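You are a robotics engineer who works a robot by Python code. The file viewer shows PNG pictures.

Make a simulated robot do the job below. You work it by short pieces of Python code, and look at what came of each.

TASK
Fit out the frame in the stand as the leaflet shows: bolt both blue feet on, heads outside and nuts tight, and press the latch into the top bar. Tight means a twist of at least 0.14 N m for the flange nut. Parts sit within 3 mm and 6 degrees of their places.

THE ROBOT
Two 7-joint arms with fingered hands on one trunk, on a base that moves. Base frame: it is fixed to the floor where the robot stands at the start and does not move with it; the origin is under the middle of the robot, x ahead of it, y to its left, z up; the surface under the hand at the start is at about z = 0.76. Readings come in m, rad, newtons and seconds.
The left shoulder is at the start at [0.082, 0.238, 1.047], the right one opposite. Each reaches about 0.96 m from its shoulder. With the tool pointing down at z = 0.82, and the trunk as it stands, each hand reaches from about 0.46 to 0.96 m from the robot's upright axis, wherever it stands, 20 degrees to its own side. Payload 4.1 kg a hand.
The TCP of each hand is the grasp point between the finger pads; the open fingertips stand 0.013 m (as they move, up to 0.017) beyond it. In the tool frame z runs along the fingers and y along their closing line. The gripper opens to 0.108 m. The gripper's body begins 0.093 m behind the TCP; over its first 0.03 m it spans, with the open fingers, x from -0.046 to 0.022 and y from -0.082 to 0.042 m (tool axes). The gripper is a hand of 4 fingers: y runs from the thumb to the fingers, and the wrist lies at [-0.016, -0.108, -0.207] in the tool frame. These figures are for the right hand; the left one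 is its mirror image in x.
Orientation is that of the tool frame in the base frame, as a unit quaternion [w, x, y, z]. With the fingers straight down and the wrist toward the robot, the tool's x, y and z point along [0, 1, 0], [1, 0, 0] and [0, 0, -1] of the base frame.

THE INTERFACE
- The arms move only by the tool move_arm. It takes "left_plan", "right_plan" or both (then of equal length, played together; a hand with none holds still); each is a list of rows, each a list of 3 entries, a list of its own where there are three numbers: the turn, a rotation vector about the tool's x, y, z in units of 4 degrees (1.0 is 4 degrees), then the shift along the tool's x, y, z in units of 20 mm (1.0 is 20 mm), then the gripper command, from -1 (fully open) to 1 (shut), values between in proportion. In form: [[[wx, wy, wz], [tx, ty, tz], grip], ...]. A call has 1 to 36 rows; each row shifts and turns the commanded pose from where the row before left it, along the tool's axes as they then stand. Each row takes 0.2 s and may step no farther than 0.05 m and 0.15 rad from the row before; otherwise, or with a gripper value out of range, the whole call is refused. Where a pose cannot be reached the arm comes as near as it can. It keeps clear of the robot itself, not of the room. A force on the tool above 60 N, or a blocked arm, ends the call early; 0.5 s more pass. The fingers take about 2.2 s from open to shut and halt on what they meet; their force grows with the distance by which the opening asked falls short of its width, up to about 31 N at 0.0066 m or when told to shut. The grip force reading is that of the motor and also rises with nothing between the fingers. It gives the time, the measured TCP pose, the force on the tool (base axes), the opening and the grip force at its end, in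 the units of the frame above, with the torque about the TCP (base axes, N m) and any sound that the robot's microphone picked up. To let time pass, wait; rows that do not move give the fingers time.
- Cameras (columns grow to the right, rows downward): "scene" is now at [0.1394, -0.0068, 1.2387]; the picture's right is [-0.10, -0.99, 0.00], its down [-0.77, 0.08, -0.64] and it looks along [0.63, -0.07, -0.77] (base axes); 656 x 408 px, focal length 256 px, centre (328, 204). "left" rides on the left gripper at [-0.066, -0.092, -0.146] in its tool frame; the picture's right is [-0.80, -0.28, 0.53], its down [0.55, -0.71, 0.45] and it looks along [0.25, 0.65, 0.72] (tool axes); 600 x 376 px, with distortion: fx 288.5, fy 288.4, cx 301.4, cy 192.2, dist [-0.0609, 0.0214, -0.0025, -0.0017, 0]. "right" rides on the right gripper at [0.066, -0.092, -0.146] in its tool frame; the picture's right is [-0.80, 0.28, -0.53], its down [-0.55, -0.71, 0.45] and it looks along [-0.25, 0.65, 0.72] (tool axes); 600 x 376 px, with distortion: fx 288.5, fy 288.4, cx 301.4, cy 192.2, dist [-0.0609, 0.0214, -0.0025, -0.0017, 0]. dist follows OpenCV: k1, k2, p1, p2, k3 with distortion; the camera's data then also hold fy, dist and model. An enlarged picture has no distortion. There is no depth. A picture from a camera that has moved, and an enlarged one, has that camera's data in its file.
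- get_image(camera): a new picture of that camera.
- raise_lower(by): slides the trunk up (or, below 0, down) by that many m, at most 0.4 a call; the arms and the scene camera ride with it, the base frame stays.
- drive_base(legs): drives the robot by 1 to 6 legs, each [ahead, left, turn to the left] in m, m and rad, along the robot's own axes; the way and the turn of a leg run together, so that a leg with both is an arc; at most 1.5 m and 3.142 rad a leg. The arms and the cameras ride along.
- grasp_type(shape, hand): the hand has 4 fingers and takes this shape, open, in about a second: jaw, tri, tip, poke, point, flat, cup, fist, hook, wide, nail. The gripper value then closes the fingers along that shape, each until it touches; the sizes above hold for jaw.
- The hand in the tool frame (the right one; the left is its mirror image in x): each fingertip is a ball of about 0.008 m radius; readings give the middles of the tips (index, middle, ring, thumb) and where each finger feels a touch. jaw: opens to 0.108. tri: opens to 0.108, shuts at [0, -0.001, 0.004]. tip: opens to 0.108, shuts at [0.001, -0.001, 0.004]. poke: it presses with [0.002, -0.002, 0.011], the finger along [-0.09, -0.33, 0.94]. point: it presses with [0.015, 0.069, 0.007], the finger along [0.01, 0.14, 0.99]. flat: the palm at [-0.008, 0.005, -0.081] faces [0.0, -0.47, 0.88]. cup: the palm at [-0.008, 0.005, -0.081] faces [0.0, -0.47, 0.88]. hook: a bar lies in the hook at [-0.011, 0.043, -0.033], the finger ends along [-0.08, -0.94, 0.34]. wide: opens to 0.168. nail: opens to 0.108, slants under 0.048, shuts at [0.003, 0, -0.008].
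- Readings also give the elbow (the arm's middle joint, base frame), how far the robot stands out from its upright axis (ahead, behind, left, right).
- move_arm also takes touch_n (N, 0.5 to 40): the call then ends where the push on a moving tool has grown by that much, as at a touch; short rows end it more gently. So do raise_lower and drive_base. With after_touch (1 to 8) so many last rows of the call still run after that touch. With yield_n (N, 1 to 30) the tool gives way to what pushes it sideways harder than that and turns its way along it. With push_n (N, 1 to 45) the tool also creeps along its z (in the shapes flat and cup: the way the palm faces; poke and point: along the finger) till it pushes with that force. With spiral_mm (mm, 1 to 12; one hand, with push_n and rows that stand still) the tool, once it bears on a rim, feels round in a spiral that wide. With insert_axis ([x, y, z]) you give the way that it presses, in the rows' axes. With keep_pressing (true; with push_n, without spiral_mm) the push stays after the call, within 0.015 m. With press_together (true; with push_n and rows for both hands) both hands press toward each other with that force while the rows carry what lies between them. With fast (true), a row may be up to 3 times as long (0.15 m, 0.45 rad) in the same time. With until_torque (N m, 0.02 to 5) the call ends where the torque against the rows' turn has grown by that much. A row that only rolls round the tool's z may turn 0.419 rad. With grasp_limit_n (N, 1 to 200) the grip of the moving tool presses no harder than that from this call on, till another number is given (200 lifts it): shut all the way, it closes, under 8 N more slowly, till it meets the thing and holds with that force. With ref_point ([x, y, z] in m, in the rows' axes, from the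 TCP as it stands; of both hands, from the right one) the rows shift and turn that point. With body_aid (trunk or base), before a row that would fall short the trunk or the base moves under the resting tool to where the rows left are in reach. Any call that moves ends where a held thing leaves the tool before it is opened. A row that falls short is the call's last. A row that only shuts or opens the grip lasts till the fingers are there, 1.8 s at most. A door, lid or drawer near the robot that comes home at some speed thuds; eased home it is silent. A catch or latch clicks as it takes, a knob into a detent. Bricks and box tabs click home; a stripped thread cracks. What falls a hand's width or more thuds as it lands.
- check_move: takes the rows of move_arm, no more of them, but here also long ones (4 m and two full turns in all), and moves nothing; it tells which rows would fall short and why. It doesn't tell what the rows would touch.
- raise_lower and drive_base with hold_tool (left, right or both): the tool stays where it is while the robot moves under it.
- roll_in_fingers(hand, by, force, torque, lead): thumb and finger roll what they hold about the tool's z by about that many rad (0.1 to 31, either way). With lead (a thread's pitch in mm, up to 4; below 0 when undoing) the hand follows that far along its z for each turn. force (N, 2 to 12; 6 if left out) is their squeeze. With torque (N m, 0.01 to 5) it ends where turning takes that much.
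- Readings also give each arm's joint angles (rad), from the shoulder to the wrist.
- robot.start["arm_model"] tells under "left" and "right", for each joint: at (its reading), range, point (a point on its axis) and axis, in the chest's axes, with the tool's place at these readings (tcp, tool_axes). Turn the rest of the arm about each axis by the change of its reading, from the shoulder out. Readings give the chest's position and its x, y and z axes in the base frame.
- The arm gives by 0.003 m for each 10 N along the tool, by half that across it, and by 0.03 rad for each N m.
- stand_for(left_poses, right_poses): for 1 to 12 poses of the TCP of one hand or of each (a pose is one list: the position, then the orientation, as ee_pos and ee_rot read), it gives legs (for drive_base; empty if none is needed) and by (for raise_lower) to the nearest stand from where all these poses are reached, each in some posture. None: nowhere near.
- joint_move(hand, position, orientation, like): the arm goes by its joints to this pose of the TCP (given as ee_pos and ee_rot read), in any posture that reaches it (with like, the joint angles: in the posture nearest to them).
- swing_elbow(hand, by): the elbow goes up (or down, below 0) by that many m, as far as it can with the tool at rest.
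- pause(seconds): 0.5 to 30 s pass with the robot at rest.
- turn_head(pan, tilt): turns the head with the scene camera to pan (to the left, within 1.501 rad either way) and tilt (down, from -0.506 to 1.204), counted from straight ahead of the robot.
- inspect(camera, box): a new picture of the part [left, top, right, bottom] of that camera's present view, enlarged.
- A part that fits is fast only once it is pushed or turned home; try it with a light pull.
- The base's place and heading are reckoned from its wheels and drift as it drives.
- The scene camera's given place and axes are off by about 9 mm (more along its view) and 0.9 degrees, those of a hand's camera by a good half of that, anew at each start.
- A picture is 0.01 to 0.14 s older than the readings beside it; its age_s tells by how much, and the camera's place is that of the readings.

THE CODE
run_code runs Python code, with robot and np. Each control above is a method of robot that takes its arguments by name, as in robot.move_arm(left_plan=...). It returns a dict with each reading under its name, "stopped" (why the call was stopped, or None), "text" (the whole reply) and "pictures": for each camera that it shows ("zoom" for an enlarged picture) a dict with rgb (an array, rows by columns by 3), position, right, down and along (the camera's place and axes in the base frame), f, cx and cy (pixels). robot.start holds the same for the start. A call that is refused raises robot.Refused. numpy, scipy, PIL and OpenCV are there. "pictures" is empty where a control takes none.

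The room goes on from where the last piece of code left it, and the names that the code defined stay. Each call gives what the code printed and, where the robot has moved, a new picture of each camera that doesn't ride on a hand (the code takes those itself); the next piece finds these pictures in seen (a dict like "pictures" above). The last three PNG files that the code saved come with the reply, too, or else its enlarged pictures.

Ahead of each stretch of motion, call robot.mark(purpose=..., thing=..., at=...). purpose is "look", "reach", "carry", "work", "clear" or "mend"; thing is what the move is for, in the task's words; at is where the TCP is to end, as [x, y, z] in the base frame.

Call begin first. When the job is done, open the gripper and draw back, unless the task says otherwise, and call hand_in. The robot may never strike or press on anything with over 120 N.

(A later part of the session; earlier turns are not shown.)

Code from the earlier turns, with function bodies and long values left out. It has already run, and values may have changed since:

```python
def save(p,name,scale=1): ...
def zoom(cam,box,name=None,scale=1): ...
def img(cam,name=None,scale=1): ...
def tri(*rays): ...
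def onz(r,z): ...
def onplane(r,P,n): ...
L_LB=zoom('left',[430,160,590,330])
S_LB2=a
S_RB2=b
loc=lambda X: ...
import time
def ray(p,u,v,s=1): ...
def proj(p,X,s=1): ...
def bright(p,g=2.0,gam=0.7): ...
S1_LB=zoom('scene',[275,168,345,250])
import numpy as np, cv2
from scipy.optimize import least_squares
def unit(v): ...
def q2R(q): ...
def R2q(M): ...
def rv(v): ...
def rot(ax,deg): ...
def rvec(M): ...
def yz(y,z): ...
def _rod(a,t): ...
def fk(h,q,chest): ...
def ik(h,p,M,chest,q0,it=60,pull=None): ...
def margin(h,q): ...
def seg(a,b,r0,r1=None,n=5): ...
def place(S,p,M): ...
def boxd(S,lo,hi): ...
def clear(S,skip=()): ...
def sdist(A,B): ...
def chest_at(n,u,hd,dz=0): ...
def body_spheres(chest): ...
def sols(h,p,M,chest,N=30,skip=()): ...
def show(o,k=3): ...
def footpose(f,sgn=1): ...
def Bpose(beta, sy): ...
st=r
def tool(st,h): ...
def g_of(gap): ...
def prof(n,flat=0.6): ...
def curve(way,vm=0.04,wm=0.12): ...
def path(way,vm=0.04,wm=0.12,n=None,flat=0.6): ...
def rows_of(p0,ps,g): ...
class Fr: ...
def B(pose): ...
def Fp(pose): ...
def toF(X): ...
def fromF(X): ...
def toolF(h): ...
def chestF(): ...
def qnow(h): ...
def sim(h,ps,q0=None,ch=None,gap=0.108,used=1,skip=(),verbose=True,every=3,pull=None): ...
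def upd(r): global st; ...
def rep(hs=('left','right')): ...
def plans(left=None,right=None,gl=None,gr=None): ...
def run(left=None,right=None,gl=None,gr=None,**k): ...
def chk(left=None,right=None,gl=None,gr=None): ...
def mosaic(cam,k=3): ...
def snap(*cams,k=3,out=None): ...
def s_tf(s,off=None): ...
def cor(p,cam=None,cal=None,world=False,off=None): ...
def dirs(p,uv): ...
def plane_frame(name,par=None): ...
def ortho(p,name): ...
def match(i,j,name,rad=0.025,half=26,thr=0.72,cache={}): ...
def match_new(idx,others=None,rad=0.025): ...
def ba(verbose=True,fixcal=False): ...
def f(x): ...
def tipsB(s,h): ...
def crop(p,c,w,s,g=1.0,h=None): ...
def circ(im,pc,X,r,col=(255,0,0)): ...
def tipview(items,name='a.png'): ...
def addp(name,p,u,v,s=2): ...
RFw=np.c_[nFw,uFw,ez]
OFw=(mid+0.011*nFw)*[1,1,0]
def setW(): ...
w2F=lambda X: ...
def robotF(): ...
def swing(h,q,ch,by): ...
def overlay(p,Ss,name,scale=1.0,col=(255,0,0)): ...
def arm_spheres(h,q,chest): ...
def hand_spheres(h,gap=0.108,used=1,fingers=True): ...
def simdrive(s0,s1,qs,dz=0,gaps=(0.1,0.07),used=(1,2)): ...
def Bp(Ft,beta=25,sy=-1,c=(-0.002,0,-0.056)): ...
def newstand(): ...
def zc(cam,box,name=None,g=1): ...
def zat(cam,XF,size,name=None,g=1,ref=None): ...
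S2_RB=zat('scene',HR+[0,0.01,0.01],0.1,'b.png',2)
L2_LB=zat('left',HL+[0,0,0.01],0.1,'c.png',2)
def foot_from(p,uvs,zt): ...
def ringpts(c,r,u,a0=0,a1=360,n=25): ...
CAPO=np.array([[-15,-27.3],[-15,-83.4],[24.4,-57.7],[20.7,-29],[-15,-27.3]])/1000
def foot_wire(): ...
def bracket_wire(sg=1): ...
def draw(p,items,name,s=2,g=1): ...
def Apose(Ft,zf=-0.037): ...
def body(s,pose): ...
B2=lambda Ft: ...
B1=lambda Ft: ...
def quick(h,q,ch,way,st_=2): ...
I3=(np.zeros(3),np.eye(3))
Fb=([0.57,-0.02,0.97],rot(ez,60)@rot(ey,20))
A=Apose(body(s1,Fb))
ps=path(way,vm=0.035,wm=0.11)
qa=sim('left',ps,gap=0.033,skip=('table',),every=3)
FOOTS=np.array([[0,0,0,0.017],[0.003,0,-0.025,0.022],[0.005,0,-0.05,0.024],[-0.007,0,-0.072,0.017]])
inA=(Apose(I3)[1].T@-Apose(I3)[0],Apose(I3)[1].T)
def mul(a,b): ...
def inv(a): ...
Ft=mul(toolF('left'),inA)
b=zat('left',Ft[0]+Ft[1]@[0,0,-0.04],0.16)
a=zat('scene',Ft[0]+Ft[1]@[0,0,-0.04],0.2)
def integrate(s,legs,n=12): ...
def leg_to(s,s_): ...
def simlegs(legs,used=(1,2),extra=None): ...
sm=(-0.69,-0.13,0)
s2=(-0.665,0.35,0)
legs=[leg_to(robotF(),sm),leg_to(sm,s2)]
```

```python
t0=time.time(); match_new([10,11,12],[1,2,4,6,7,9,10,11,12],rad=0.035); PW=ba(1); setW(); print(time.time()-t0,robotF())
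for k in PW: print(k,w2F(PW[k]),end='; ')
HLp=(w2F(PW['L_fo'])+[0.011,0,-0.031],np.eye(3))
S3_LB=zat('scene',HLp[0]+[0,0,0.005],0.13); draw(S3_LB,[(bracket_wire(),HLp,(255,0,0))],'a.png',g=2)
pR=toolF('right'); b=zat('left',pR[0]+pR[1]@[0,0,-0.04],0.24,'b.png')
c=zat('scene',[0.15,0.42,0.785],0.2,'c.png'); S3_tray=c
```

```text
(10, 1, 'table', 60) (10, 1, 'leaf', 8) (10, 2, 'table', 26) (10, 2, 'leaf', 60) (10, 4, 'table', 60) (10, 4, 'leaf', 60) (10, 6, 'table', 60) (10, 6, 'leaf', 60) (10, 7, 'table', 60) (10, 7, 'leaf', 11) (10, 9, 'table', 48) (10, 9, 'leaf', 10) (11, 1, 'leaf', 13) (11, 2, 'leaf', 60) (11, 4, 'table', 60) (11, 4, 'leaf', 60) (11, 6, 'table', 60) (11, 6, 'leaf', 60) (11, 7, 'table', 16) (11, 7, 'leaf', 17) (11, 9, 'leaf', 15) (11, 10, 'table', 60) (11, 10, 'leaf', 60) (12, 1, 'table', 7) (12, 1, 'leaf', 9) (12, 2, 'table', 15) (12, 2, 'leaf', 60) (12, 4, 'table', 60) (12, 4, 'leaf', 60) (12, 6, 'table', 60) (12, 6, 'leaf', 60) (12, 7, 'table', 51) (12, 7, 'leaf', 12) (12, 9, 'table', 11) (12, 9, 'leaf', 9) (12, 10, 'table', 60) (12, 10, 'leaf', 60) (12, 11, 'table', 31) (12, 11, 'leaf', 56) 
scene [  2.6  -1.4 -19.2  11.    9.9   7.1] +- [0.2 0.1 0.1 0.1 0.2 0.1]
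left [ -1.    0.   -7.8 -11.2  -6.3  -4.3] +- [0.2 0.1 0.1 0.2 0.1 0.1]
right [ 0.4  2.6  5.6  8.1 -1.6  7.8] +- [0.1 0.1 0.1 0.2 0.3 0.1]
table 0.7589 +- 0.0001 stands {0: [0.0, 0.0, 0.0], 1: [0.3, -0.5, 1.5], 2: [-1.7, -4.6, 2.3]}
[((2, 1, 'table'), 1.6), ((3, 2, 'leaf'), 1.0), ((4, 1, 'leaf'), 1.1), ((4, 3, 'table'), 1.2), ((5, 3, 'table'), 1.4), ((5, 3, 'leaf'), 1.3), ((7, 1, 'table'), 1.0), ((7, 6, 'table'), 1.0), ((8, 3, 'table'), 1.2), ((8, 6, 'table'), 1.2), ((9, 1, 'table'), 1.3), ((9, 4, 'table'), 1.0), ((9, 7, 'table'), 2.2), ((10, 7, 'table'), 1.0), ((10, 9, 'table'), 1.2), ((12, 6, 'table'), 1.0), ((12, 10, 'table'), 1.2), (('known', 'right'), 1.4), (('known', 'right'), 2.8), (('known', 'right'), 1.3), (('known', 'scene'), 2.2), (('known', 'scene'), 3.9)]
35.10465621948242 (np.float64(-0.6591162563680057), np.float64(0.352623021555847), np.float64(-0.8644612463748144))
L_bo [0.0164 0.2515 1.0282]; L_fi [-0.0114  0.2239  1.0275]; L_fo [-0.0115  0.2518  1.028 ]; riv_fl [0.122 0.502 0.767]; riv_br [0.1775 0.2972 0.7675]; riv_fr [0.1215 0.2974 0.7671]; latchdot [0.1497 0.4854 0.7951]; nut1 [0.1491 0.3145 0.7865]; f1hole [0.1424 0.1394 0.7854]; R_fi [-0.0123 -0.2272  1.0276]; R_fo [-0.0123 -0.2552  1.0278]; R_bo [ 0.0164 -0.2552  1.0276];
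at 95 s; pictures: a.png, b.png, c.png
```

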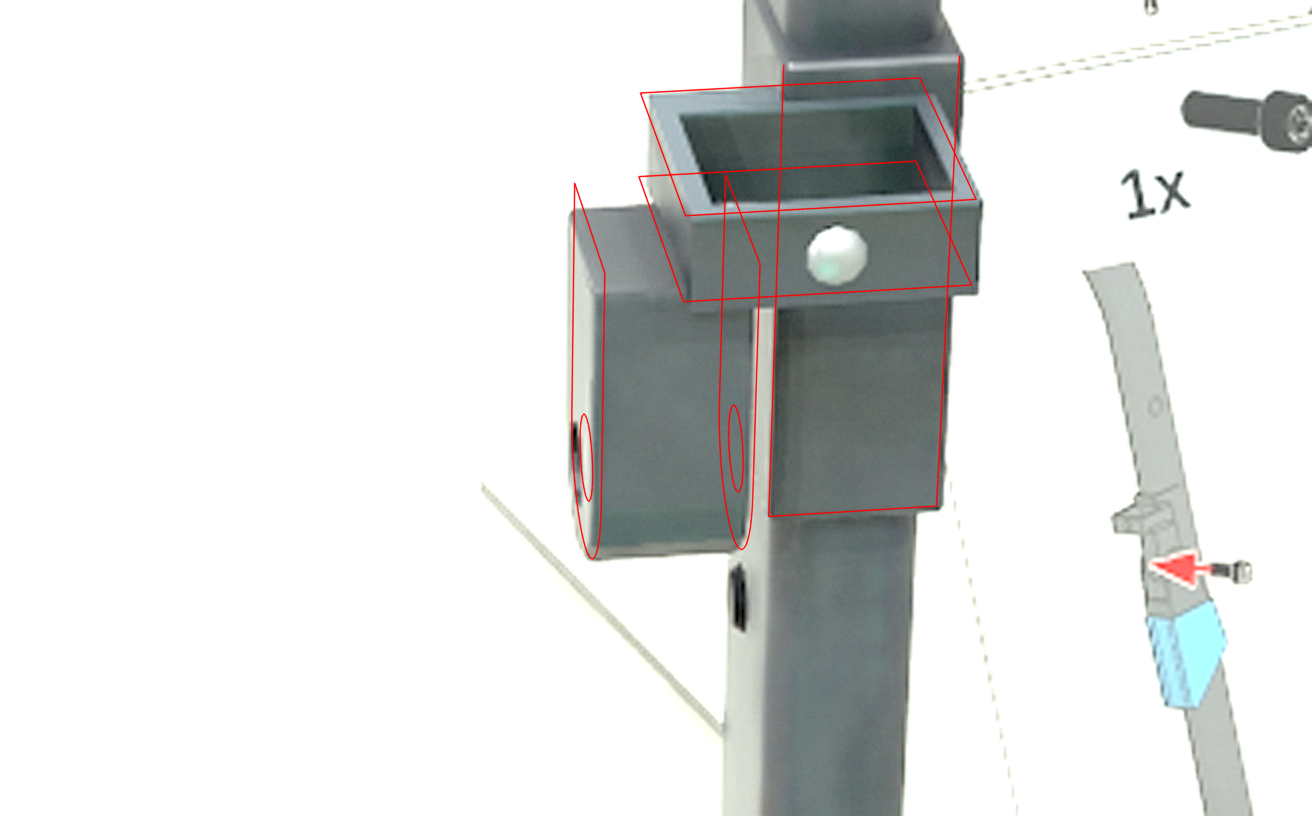

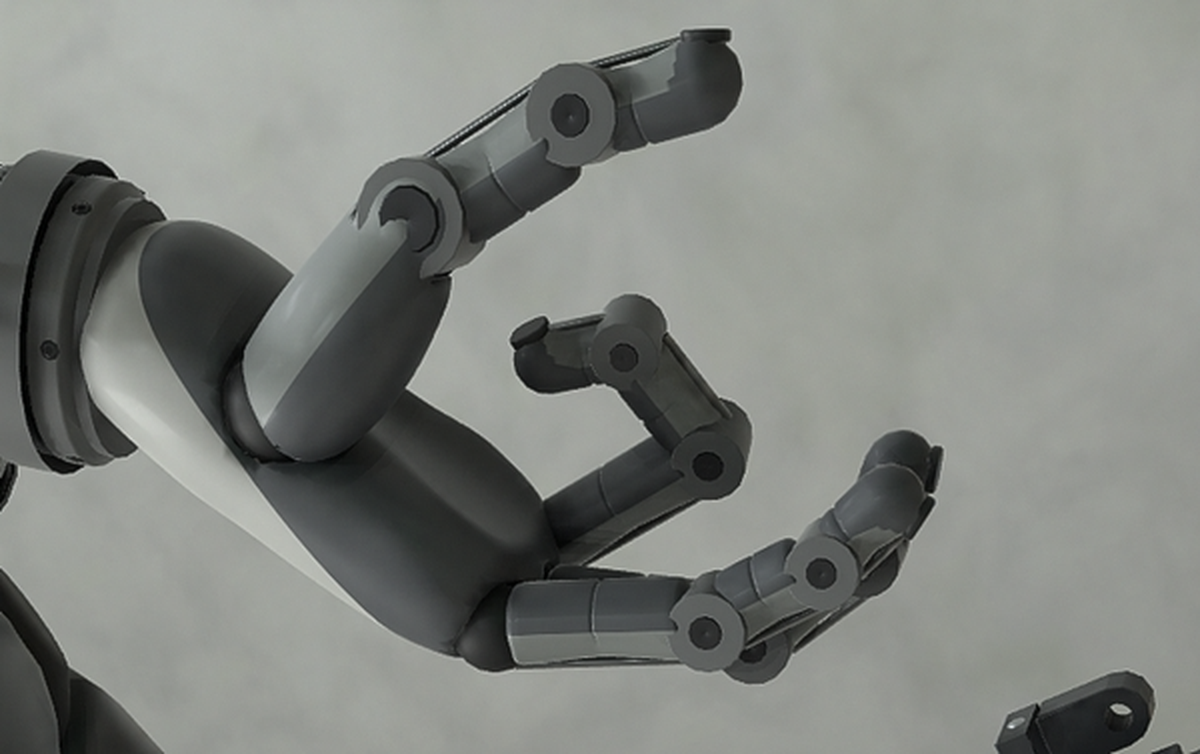

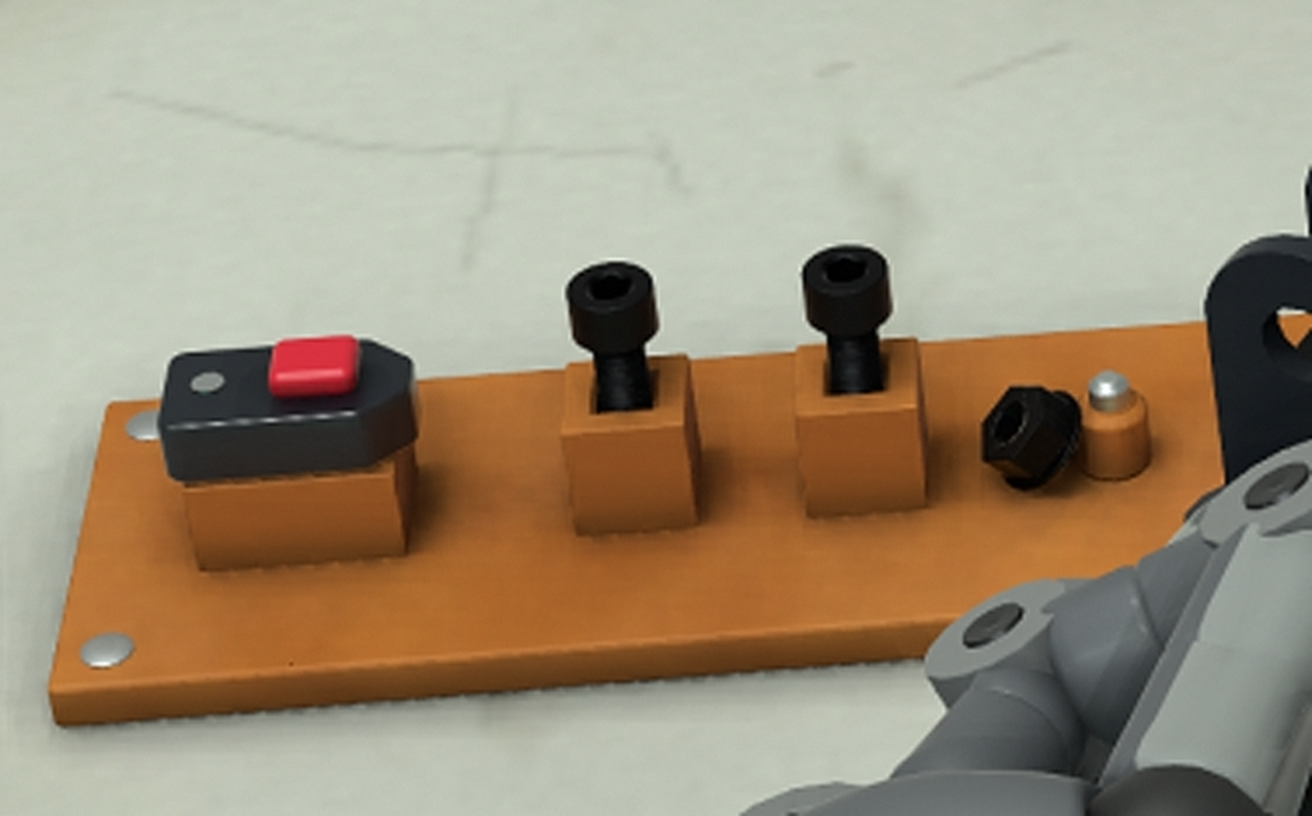

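```python
HRp=(w2F(PW['R_fo'])+[0.011,0,-0.031],np.eye(3))
L3_RB=zat('left',HRp[0]+[0,0,0.005],0.14,'a.png',2)
obs=[(S_LB2,1,dict(fi=(633,402),fo=(291,355),bo=(598,132),fib=(727,504),tfo=(317,412),hi=(817,600),pti=(884,160),pto=(682,138),pbo=(1127,649))),
(L2_LB,1,dict(fi=(817,74),fo=(486,256),bo=(456,46),fib=(866,170),fob=(544,345),tfo=(440,366),tbo=(421,229),hi=(716,402),pbo=(826,396),pbi=(1012,301))),
(S3_LB,1,dict(fi=(981,202),fo=(692,220),bo=(650,96),fib=(977,293),fob=(691,309),tfo=(597,292),tbo=(570,213),ho=(577,463),pbo=(770,519),pbi=(941,510),pto=(785,65),pti=(961,58))),
(L_LB,1,dict(fi=(973,469),fo=(635,522),bo=(540,275),tfo=(541,533),tbo=(489,371),tbi=(637,340))),
(S1_LB,1,dict(fi=(516,208),fo=(428,154),bo=(542,107),hi=(510,281))),
(S_RB2,-1,dict(fi=(386,370),fo=(796,419),bo=(769,140),fib=(357,457),fob=(756,510),tfo=(881,488),tbo=(862,300),tbi=(647,278),hi=(570,573),pti=(357,83),pto=(603,113),pbo=(443,566),pbi=(222,538))),
(S2_RB,-1,dict(fi=(499,153),fo=(999,348),bo=(1044,160),fib=(427,243),fob=(917,446),tfo=(1089,483),tbo=(1119,352),hi=(648,519),pbo=(480,521),pbi=(207,404)))]
names='w d h nf nb bi bo zt hn hz pn pi po pzt pzb'.split(); x0=np.array([28,28,9,2,22,21,36,-6,12,-32,24,-3,14.5,4.6,-46.])
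def bpts(x):
    v=dict(zip(names,x)); g=lambda *k:np.array([v[a] if isinstance(a,str) else a for a in k])/1000
    return dict(fi=g(0,0,0),fo=g(0,'w',0),bo=g('d','w',0),fib=g(0,0,-v['h']),fob=g(0,'w',-v['h']),tfo=g('nf','bo','zt'),tbo=g('nb','bo','zt'),tbi=g('nb','bi','zt'),hi=g('hn','bi','hz'),ho=g('hn','bo','hz'),pti=g('pn','pi','pzt'),pto=g('pn','po','pzt'),pbi=g('pn','pi','pzb'),pbo=g('pn','po','pzb'))
def fitb(obs):
    def res(x):
        P=bpts(x[:15]); out=[]
        for i,(p,sg,o) in enumerate(obs):
            d=x[15+3*i:18+3*i]/1000; O=w2F(PW['L_fi' if sg>0 else 'R_fi'])+d; pc=cor(p,world=True)
            for k,uv in o.items():
                X=(O+P[k]*[1,sg,1])@RFw.T+OFw; out+=list((proj(pc,X)[0]-np.array(uv)/2)/pc['f']*np.linalg.norm(X-pc['position'])/0.0002)
            out+=list(d/0.001)
        return np.array(out)
    s=least_squares(res,np.r_[x0,np.zeros(3*len(obs))],loss='soft_l1'); print(dict(zip(names,s.x[:15].round(2).tolist())),np.sqrt((s.fun**2).mean())*0.2,s.x[15:].reshape(-1,3).round(1).tolist()); return s.x
xb=fitb(obs)
```

```text
{'w': 27.99, 'd': 28.27, 'h': 9.65, 'nf': 2.87, 'nb': 21.48, 'bi': 20.96, 'bo': 36.68, 'zt': -8.76, 'hn': 12.05, 'hz': -31.79, 'pn': 24.75, 'pi': -2.85, 'po': 14.87, 'pzt': 3.76, 'pzb': -46.48} 0.15220092442070532 [[-0.2, 0.3, 0.0], [0.6, -0.3, 0.7], [0.3, -0.9, -0.0], [0.3, -0.1, -0.1], [-0.6, -0.0, -0.2], [-0.4, 0.9, 0.5], [-0.0, -0.1, 0.3]]
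at 95 s; pictures: a.png
```

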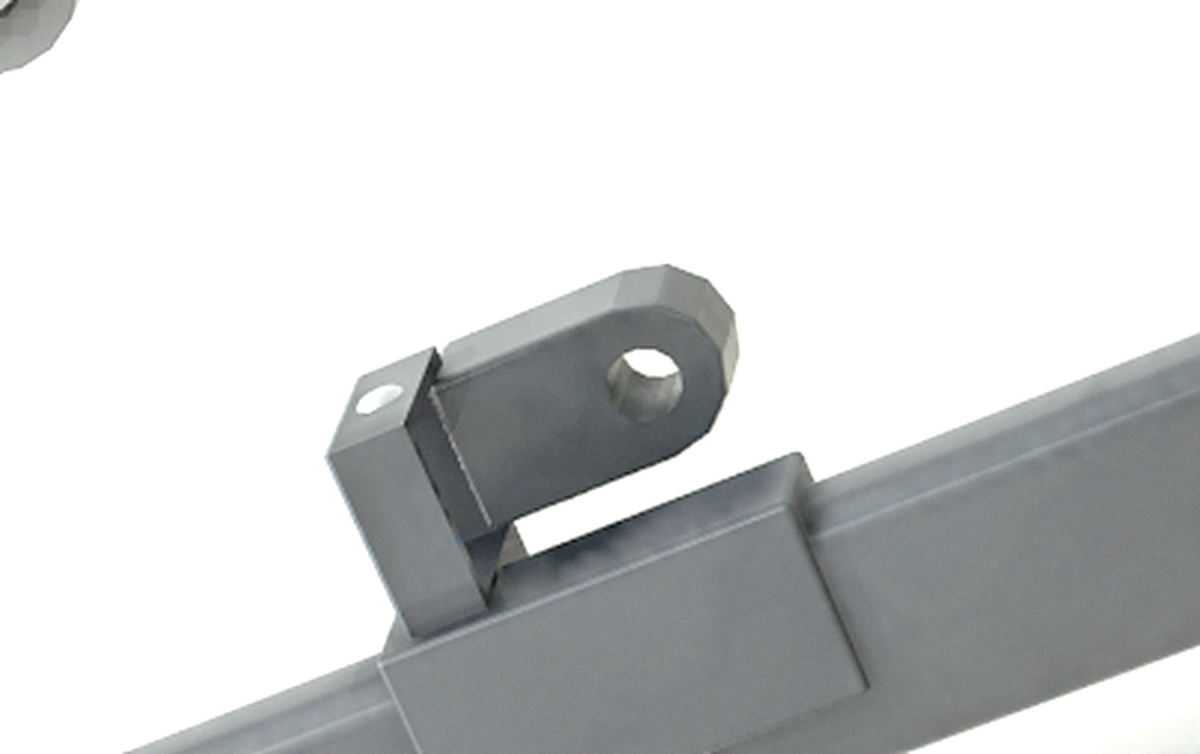

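```python
obs.append((L3_RB,-1,dict(fi=(328,455),fib=(406,425),fob=(436,346),hi=(645,385),pbi=(792,501),pbo=(800,451),pti=(381,663))))
xb=fitb(obs); BV=dict(zip(names,xb[:15]/1000))
HB=np.array([BV['hn'],(BV['bi']+BV['bo'])/2,BV['hz']])   # lug centre from ring corner
def bracket_wire(sg=1):
    v=BV; L=[]
    for z in (0,-v['h']): L.append(np.array([[0,0,z],[0,v['w'],z],[v['d'],v['w'],z],[v['d'],0,z],[0,0,z]]))
    r_=(v['nb']-v['nf'])/2
    for u in (v['bi'],v['bo']):
        L.append(ringpts((v['hn'],v['hz']),0.0043,u)); L.append(np.vstack([[[v['nf'],u,v['zt']]],ringpts((v['hn'],v['hz']),r_,u,180,360),[[v['nb'],u,v['zt']],[v['nf'],u,v['zt']]]]))
    L.append(np.array([[v['pn'],v['pi'],v['pzt']],[v['pn'],v['pi'],v['pzb']],[v['pn'],v['po'],v['pzb']],[v['pn'],v['po'],v['pzt']],[v['pn'],v['pi'],v['pzt']]]))
    return [(l-HB)*[1,sg,1] for l in L]
BP={k:v-HB for k,v in bpts(xb[:15]).items()}
HL=w2F(PW['L_fi'])+xb[15+6:15+9]/1000+HB; HR=w2F(PW['R_fi'])+HB*[1,-1,1]; print(HL,HR)
draw(L3_RB,[(bracket_wire(-1),(HR+xb[-3:]/1000,np.eye(3)),(255,0,0))],'a.png',g=2)
Ft=mul(toolF('left'),inA)
S3_f=zat('scene',Ft[0]+Ft[1]@[0,0,-0.015],0.1); draw(S3_f,[(foot_wire(),Ft,(255,255,0))],'b.png',g=2.5)
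```

```text
{'w': 27.99, 'd': 28.26, 'h': 9.64, 'nf': 2.86, 'nb': 21.47, 'bi': 20.95, 'bo': 36.67, 'zt': -8.76, 'hn': 12.04, 'hz': -31.77, 'pn': 24.7, 'pi': -2.84, 'po': 14.86, 'pzt': 3.77, 'pzb': -46.47} 0.1524087089914051 [[-0.2, 0.2, 0.1], [0.6, -0.3, 0.7], [0.3, -0.9, -0.0], [0.3, -0.1, -0.1], [-0.6, -0.1, -0.2], [-0.4, 0.9, 0.5], [-0.1, -0.1, 0.3], [0.4, -0.1, -0.2]]
[0.0009 0.2519 0.9957] [-0.0003 -0.2561  0.9958]
at 95 s; pictures: a.png, b.png
```

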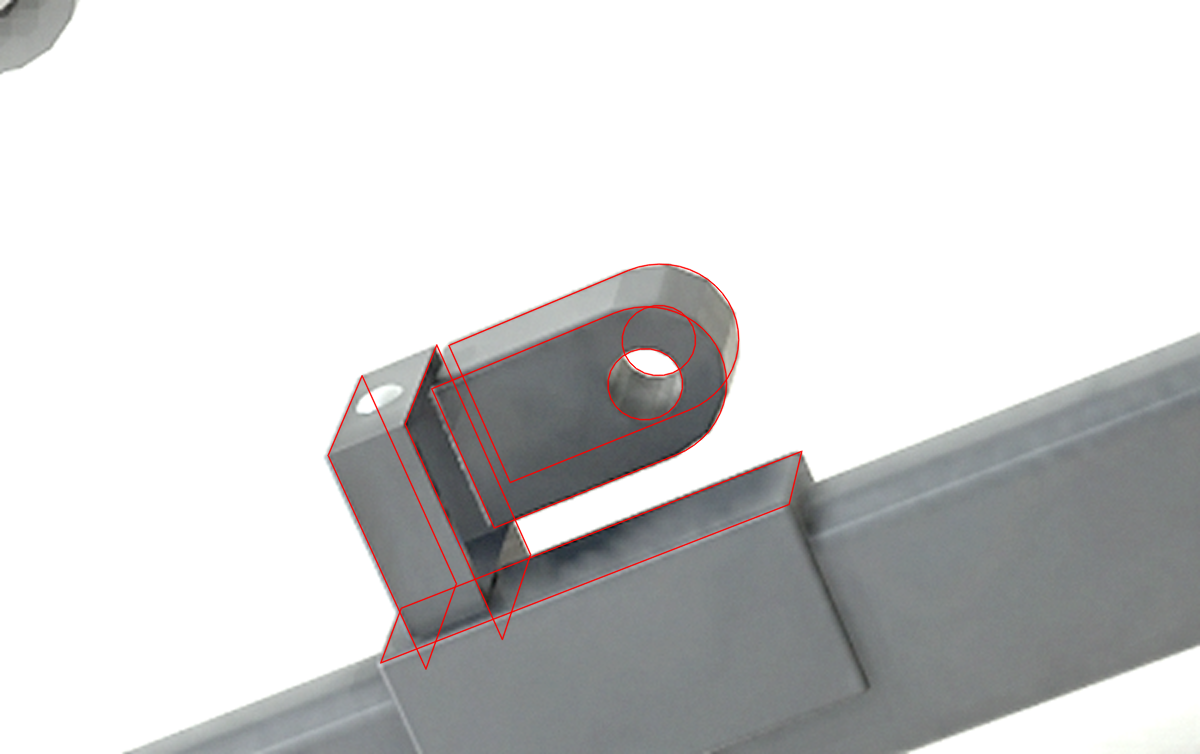

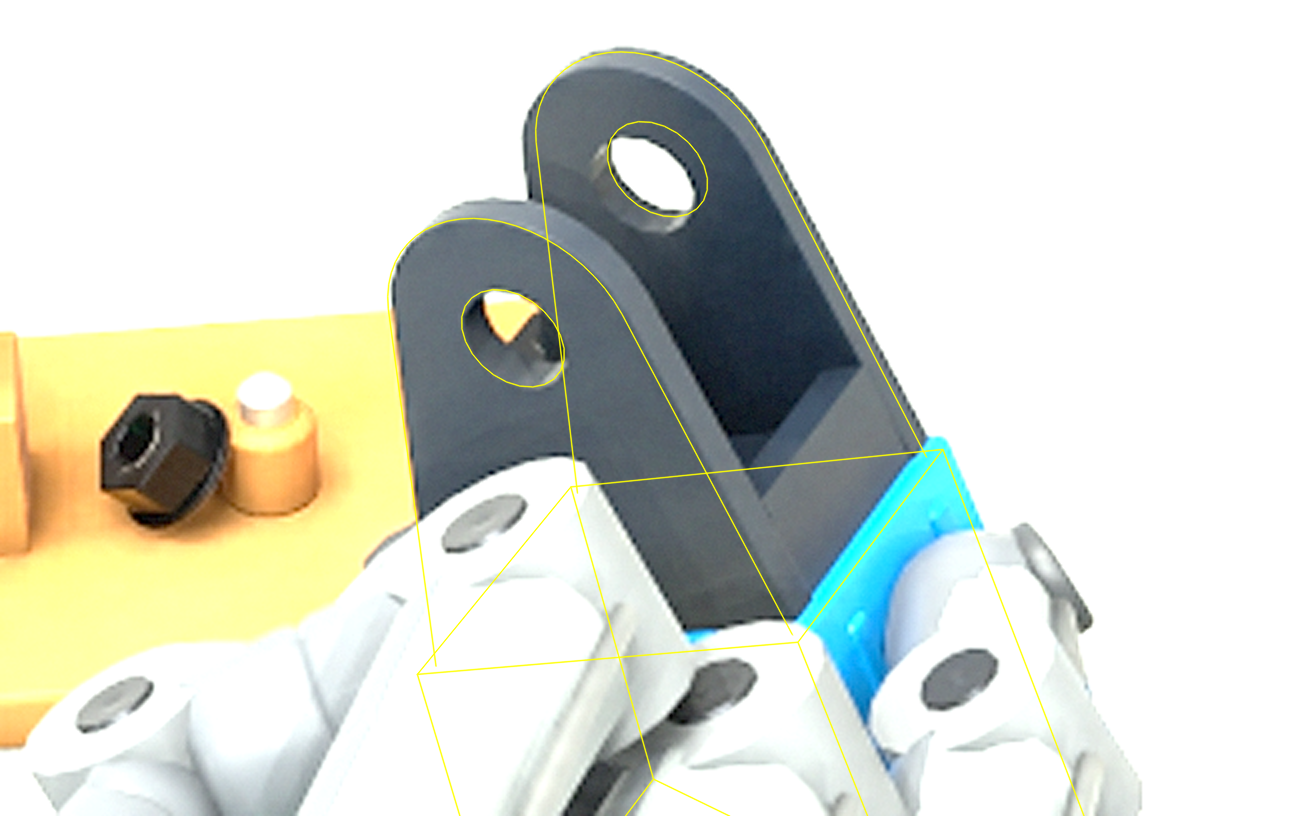

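```python
def hand_spheres(h,gap=0.108,used=1,fingers=True):
    S=[seg([-0.012,0.005,-0.098],[-0.016,-0.075,-0.165],0.03,0.04,4),seg([0.01,0.03,-0.082],[-0.035,0.03,-0.082],0.014,n=3),
       np.array([[0.069,-0.099,-0.154,0.027]]),seg([0.02,-0.095,-0.165],[0.05,-0.1,-0.16],0.015,n=2)]
    if fingers:
        for i,x in enumerate([0.009 if used>1 else 0.001,-0.01,-0.028]):
            if i<used:
                y=gap/2+0.008; xm=[0.012,-0.01,-0.03][i]; D=[x*0.7+xm*0.3,y+0.007,-0.017]; P=[x*0.4+xm*0.6,min(y+0.014,0.028+0.55*y),-0.041]
                S+=[seg([xm,0.031,-0.079],P,0.009,0.010,4),seg(P,D,0.010,0.010,3),seg(D,[x,y,0.004],0.009,0.0075,4)]
            else:
                S+=[seg([x,0.031,-0.08],[x,0.026,-0.03],0.01,n=4),seg([x,0.026,-0.03],[x,-0.002,-0.034],0.01,n=4),seg([x,-0.002,-0.034],[x,-0.006,-0.056],0.009,n=3)]
        y=-(gap/2+0.008); I=[0.002,y-0.005,-0.023]; Mc=[0.006,0.5*y-0.022,-0.058]
        S+=[seg([0.008,-0.022,-0.097],Mc,0.018,0.014,3),seg(Mc,I,0.012,0.0115,4),seg(I,[-0.001,y,0.003],0.0105,0.0085,5)]
    S=np.vstack(S)
    if h=='left': S[:,0]*=-1
    return S
SA=place(hand_spheres('left',0.033,1),*Apose(I3))
for beta in (40,45,50):
  for c in (-0.058,-0.061):
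    d=[]
    for gap,back in ((0.022,0),(0.045,0),(0.045,0.02)):
        p,M=Bp(I3,beta,1,(0,0,c)); d.append(round(sdist(SA,place(hand_spheres('right',gap,2),p-M[:,2]*back,M))*1000,1))
    print(beta,c,d)
B2=lambda Ft,back=0:mul(Bp(Ft,42,1,(0,0,-0.059)),([0,0,-back],np.eye(3)))
ch=chestF(); pre=B2(Ft,0.05)
def jpath(h,q0,q1,ch,k=5): return [fk(h,q0+(q1-q0)*t,ch)[:2] for t in np.linspace(0,1,k)]
q1,e=ik('right',*pre,ch,np.array([1.1,1.0,-1.7,1.7,0.5,1.1,-1.2])); print(q1,e)
way=jpath('right',qnow('right'),q1,ch); way[0]=toolF('right')
ps=path(way,vm=0.04,wm=0.13); q=sim('right',ps,gap=0.05,used=2,every=3)
SL=np.vstack([arm_spheres('left',qnow('left'),ch),place(hand_spheres('left',0.033,1),*toolF('left')),place(FOOTS,*Ft)])
print([round(sdist(SL,place(hand_spheres('right',0.05,2),*x)),3) for x in ps])
```

```text
40 -0.058 [np.float64(0.0), np.float64(0.0), np.float64(4.6)]
40 -0.061 [np.float64(2.3), np.float64(2.3), np.float64(7.3)]
45 -0.058 [np.float64(2.9), np.float64(2.9), np.float64(6.5)]
45 -0.061 [np.float64(5.4), np.float64(5.4), np.float64(9.2)]
50 -0.058 [np.float64(4.2), np.float64(5.8), np.float64(8.4)]
50 -0.061 [np.float64(6.3), np.float64(7.6), np.float64(11.1)]
[ 1.0438  1.1488 -1.6734  1.9203  0.5153  1.0737 -1.2424] 5.7731803545354326e-05
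0 [-0.168 -0.028  0.975] [ 1.31  1.82 -1.03  2.1  -1.63  1.18 -2.33] e0.000 m0.42 (0.206, 'bar') (0.183, 'bar') b0.34 [-0.53 -0.25  1.17]
3 [-0.185  0.002  0.961] [ 1.3   1.79 -1.05  2.1  -1.52  1.2  -2.26] e0.000 m0.42 (0.195, 'bar') (0.199, 'bar') b0.33 [-0.52 -0.25  1.17]
6 [-0.212  0.051  0.941] [ 1.26  1.73 -1.08  2.09 -1.34  1.19 -2.16] e0.000 m0.43 (0.178, 'bar') (0.22, 'bar') b0.34 [-0.5  -0.25  1.16]
9 [-0.233  0.102  0.931] [ 1.19  1.66 -1.12  2.06 -1.11  1.16 -2.06] e0.000 m0.46 (0.17, 'bar') (0.206, 'bar') b0.36 [-0.47 -0.25  1.14]
12 [-0.245  0.145  0.939] [ 1.14  1.58 -1.16  2.02 -0.89  1.16 -1.94] e0.000 m0.50 (0.176, 'bar') (0.176, 'bar') b0.36 [-0.45 -0.24  1.12]
15 [-0.252  0.181  0.952] [ 1.1   1.5  -1.2   2.   -0.69  1.16 -1.8 ] e0.000 m0.51 (0.183, 'brR') (0.162, 'bar') b0.36 [-0.42 -0.24  1.09]
18 [-0.248  0.207  0.958] [ 1.04  1.43 -1.24  1.99 -0.49  1.14 -1.67] e0.000 m0.52 (0.193, 'bar') (0.146, 'brL') b0.36 [-0.41 -0.23  1.07]
21 [-0.226  0.227  0.962] [ 0.99  1.35 -1.28  1.96 -0.29  1.13 -1.53] e0.000 m0.56 (0.192, 'brL') (0.131, 'brL') b0.36 [-0.39 -0.22  1.04]
24 [-0.2    0.241  0.964] [ 0.95  1.28 -1.31  1.94 -0.1   1.1  -1.38] e0.000 m0.57 (0.179, 'brL') (0.134, 'brL') b0.36 [-0.38 -0.22  1.01]
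27 [-0.173  0.252  0.946] [ 0.9   1.21 -1.34  1.93  0.08  1.07 -1.24] e0.000 m0.58 (0.177, 'brL') (0.129, 'brL') b0.36 [-0.37 -0.21  0.99]
30 [-0.146  0.259  0.916] [ 0.86  1.15 -1.37  1.9   0.24  1.03 -1.13] e0.000 m0.61 (0.163, 'clL') (0.096, 'clL') b0.36 [-0.37 -0.2   0.96]
33 [-0.131  0.261  0.897] [ 0.84  1.12 -1.39  1.88  0.32  1.01 -1.07] e0.000 m0.63 (0.146, 'clL') (0.086, 'clL') b0.36 [-0.37 -0.19  0.95]
34 [-0.129  0.261  0.895] [ 0.83  1.11 -1.39  1.88  0.33  1.01 -1.06] e0.000 m0.63 (0.144, 'clL') (0.086, 'clL') b0.36 [-0.37 -0.19  0.94]
right rows 35 min margin 0.42 arm (0.144, 'clL') hand (0.086, 'clL') err 0.0002
[np.float64(0.295), np.float64(0.292), np.float64(0.284), np.float64(0.271), np.float64(0.257), np.float64(0.242), np.float64(0.227), np.float64(0.212), np.float64(0.198), np.float64(0.186), np.float64(0.173), np.float64(0.16), np.float64(0.149), np.float64(0.139), np.float64(0.13), np.float64(0.122), np.float64(0.116), np.float64(0.111), np.float64(0.103), np.float64(0.095), np.float64(0.086), np.float64(0.077), np.float64(0.069), np.float64(0.061), np.float64(0.053), np.float64(0.046), np.float64(0.038), np.float64(0.031), np.float64(0.027), np.float64(0.025), np.float64(0.022), np.float64(0.021), np.float64(0.022), np.float64(0.024), np.float64(0.025)]
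at 95 s; pictures: none, as the robot has not moved
```

```python
B2=lambda Ft,back=0:mul(Bp(Ft,48,1,(-0.0015,0,-0.0585)),([0,0,-back],np.eye(3)))
pre=B2(Ft,0.045); q1,e=ik('right',*pre,ch,q1)
way=jpath('right',qnow('right'),q1,ch); way[0]=toolF('right')
ps=path(way,vm=0.045,wm=0.135); q=sim('right',ps,gap=0.05,used=2,verbose=False); print(min(sdist(SL,place(hand_spheres('right',0.05,2),*x)) for x in ps))
chk(right=ps,gr=g_of(0.046))
robot.mark(purpose='reach',thing='blue foot',at=B(B2(Ft))[0].tolist())
run(right=ps,gr=g_of(0.046)); rep(); print(pre[0],st['right_fingertips'])
Ft=mul(toolF('left'),inA)
b=zat('left',Ft[0]+Ft[1]@[-0.02,0,-0.06],0.2); draw(b,[(foot_wire(),Ft,(255,255,0))],'b.png',g=1.5)
c=zat('right',Ft[0]+Ft[1]@[0,0,-0.05],0.2); draw(c,[(foot_wire(),Ft,(255,255,0))],'c.png',g=1.5)
```

```text
right rows 33 min margin 0.42 arm (0.125, 'clL') hand (0.065, 'clL') err 0.0002
0.019276631252036713
every row is in reach
right fingertips at the last pose, as now bent (base frame): [[0.339, 0.423, 0.886], [0.332, 0.417, 0.902], [0.318, 0.336, 0.888], [0.391, 0.355, 0.898]]
t 102.3 stopped: None [('left_touch', [[-0.0025, 0.0174, 0.0037], None, None, [0.0013, -0.0207, 0.0031]])]
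left F [-0.1006  0.3151  0.9349] y [-0.488 -0.811  0.322] z [ 0.857 -0.515  0.001] gap 0.0323 gf 18.2 force(F) [0.6 0.4 0.3] tq [ 0.02 -0.01 -0.02] q [ 1.52  0.96 -1.93  2.03 -1.42 -0.86  1.58] elbow [-0.24  0.79  1.1 ]
right F [-0.1263  0.2659  0.8905] y [-0.859  0.512 -0.003] z [0.453 0.761 0.465] gap 0.0459 gf 0.1 force(F) [ 0.1  0.4 -0.3] tq [0.02 0.01 0.01] q [ 0.81  1.06 -1.38  1.83  0.34  1.09 -1.15] elbow [-0.36 -0.18  0.92]
[-0.1261  0.266   0.8931] [[0.009, 0.0301, 0.0033], [-0.0098, 0.0303, 0.0044], [-0.0262, -0.0075, -0.0603], [-0.0033, -0.0306, 0.0024]]
at 102 s; pictures: scene, b.png, c.png
```

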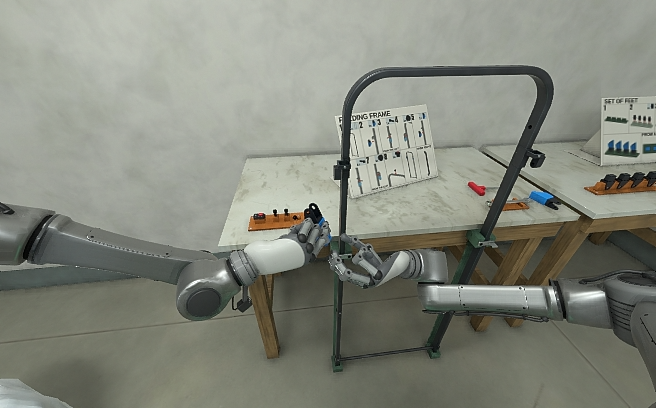

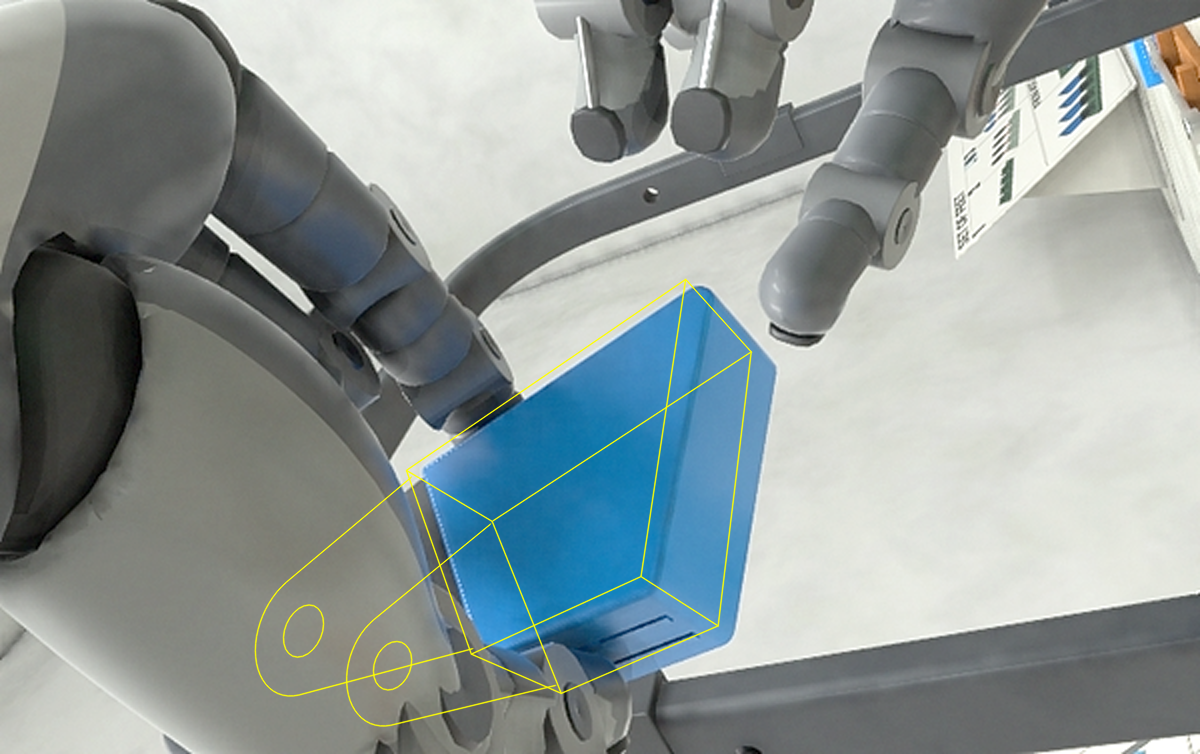

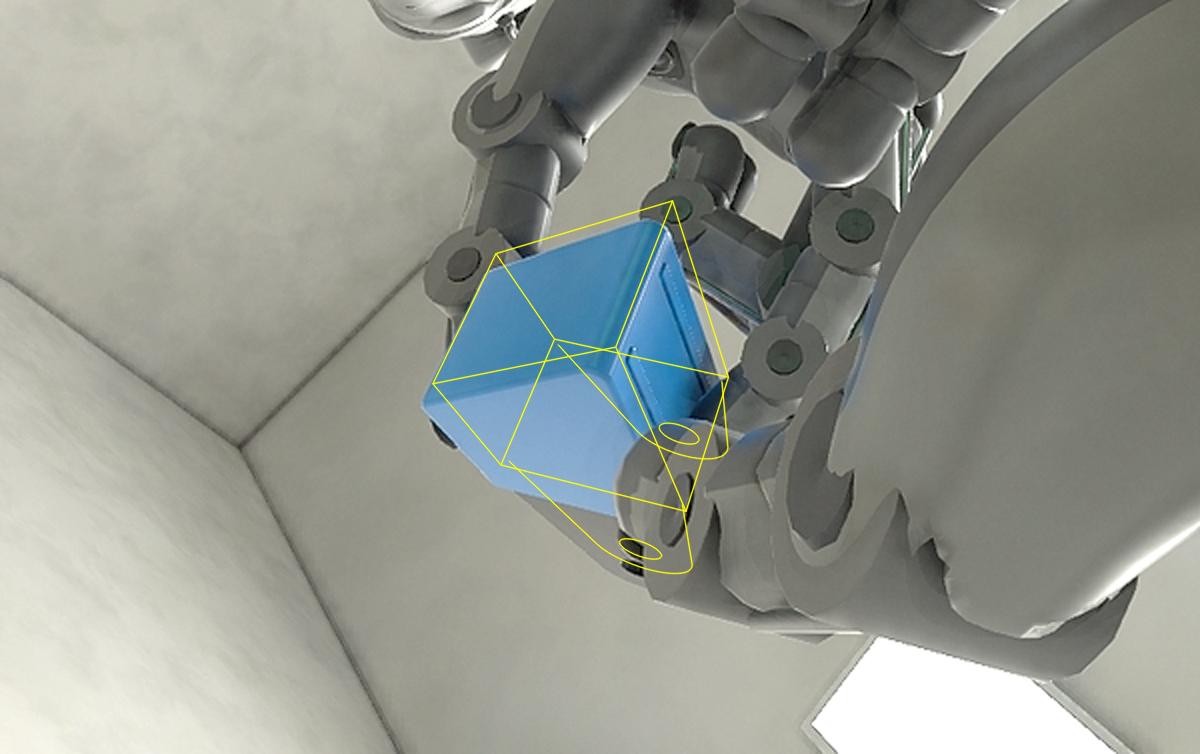

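```python
FP={}
for nm,c_ in zip(('lf','tip','sfar','sf'),CAPO[:4]):
    FP[nm+'+']=np.array([c_[0],0.013,c_[1]]); FP[nm+'-']=np.array([c_[0],-0.013,c_[1]])
FP.update({'ho+':np.array([0,0.012,0]),'ho-':np.array([0,-0.012,0]),'hi+':np.array([0,0.009,0]),'hi-':np.array([0,-0.009,0])})
def fitpose(P,views,pose0,sp=0.005,sr=0.1,sv=0.0005,verbose=True):
    def res(x):
        pose=(pose0[0]+x[:3],rv(x[3:6])@pose0[1]); out=list(x[:3]/sp)+list(x[3:6]/sr)
        for i,(p,o) in enumerate(views):
            pc=cor(p); d=x[6+3*i:9+3*i]; out+=list(d/sv)
            for k,uv in o.items():
                X=fromF(pose[0]+pose[1]@P[k]+d); out+=list((proj(pc,X)[0]-np.array(uv)/2)/pc['f']*np.linalg.norm(X-pc['position'])/0.0003)
        return np.array(out)
    s=least_squares(res,np.zeros(6+3*len(views)),loss='soft_l1',x_scale=0.001); x=s.x
    if verbose: print('shift mm',(x[:3]*1000).round(2),'rot deg',np.degrees(x[3:6]).round(2),'views',(x[6:]*1000).round(1),'rms',np.sqrt((s.fun[6:]**2).mean()).round(2))
    return pose0[0]+x[:3],rv(x[3:6])@pose0[1]
a=zat('scene',Ft[0]+Ft[1]@[0,0,-0.015],0.1); draw(a,[(foot_wire(),Ft,(255,255,0))],'a.png',g=2.5)
Ft2=fitpose(FP,[(b,{'lf+':(424,470),'tip+':(708,281),'sfar+':(662,596),'tip-':(777,368),'sfar-':(735,641)}),(c,{'tip+':(661,214),'tip-':(606,372),'sfar-':(419,407),'sfar+':(489,271),'sf-':(492,484)})],Ft)
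print(mul(inv(Ft),Ft2))
draw(b,[(foot_wire(),Ft2,(255,255,0))],'b.png',g=1.5); draw(a,[(foot_wire(),Ft2,(255,0,0)),(foot_wire(),Ft,(255,255,0))],'a.png',g=2.5)
```

```text
shift mm [ 2.35 -1.77 -1.11] rot deg [ 0.35 -1.04  0.11] views [ 0.1  1.  -0.3 -0.1 -1.3  0.3] rms 2.2
(array([ 0.0001, -0.0029, -0.0012]), array([[ 0.9999,  0.0026, -0.0146],
       [-0.0024,  0.9999,  0.0124],
       [ 0.0146, -0.0124,  0.9998]]))
at 102 s; pictures: b.png, a.png
```

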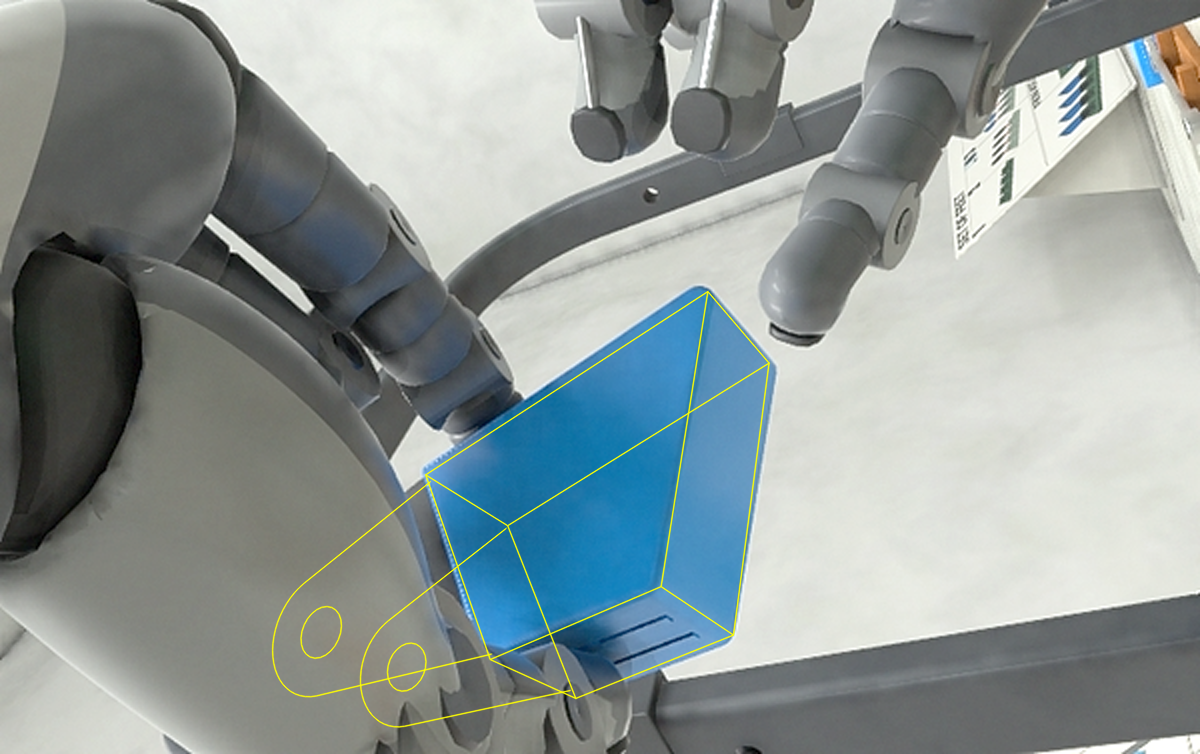

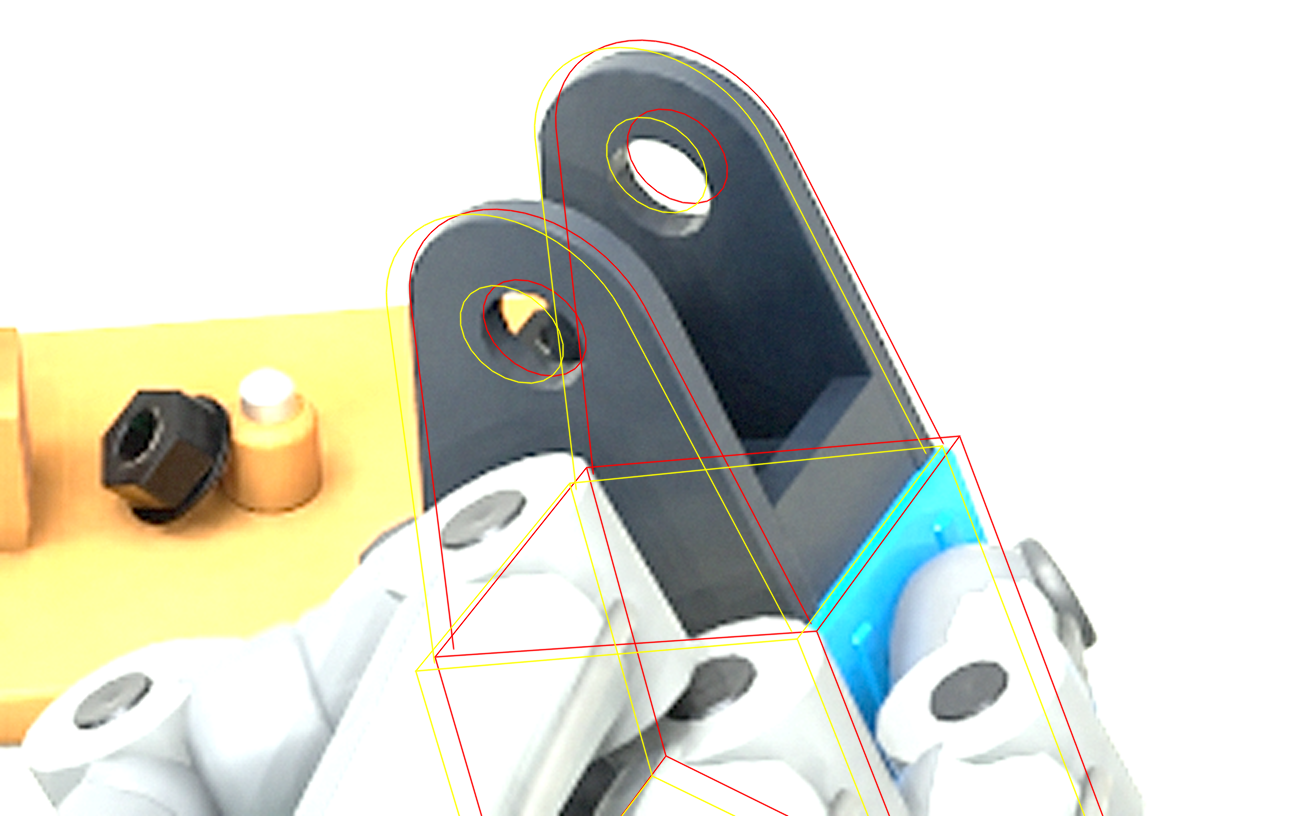

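```python
Ft3=(Ft2[0]+Ft2[1]@[0,0.0005,-0.0003],Ft2[1])
tg=B2(Ft3); ps=path([toolF('right'),tg],vm=0.009); n=len(ps)
chk(right=ps,gr=g_of(0.042))
run(right=ps,gr=list(np.linspace(g_of(0.046),g_of(0.04),n))); rep(); print(tg[0])
b=zat('left',Ft[0]+Ft[1]@[-0.01,0,-0.055],0.16); draw(b,[(foot_wire(),Ft3,(255,255,0))],'b.png',g=1.5)
c=zat('right',Ft[0]+Ft[1]@[0,0,-0.05],0.16); draw(c,[(foot_wire(),Ft3,(255,255,0))],'c.png',g=1.5)
```

```text
every row is in reach
right fingertips at the last pose, as now bent (base frame): [[0.379, 0.439, 0.908], [0.372, 0.433, 0.924], [0.351, 0.361, 0.909], [0.416, 0.389, 0.919]]
t 104.2 stopped: None [('left_touch', [[-0.0024, 0.0186, 0.0039], None, None, [0.0006, -0.0208, 0.0036]])]
left F [-0.1001  0.3143  0.9355] y [-0.488 -0.811  0.322] z [ 0.857 -0.515  0.001] gap 0.0321 gf 18.0 force(F) [-1.2 -0.4 -0.3] tq [ 0.01 -0.02  0.  ] q [ 1.52  0.96 -1.93  2.03 -1.42 -0.86  1.57] elbow [-0.24  0.79  1.1 ]
right F [-0.1031  0.2989  0.9132] y [-0.854  0.52  -0.013] z [0.451 0.752 0.481] gap 0.0407 gf 0.1 force(F) [0.1 0.  0.2] tq [-0.02 -0.01 -0.01] q [ 0.87  1.   -1.36  1.82  0.38  1.02 -1.14] elbow [-0.33 -0.16  0.93]
[-0.1028  0.2993  0.9126]
at 104 s; pictures: scene, b.png, c.png
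```

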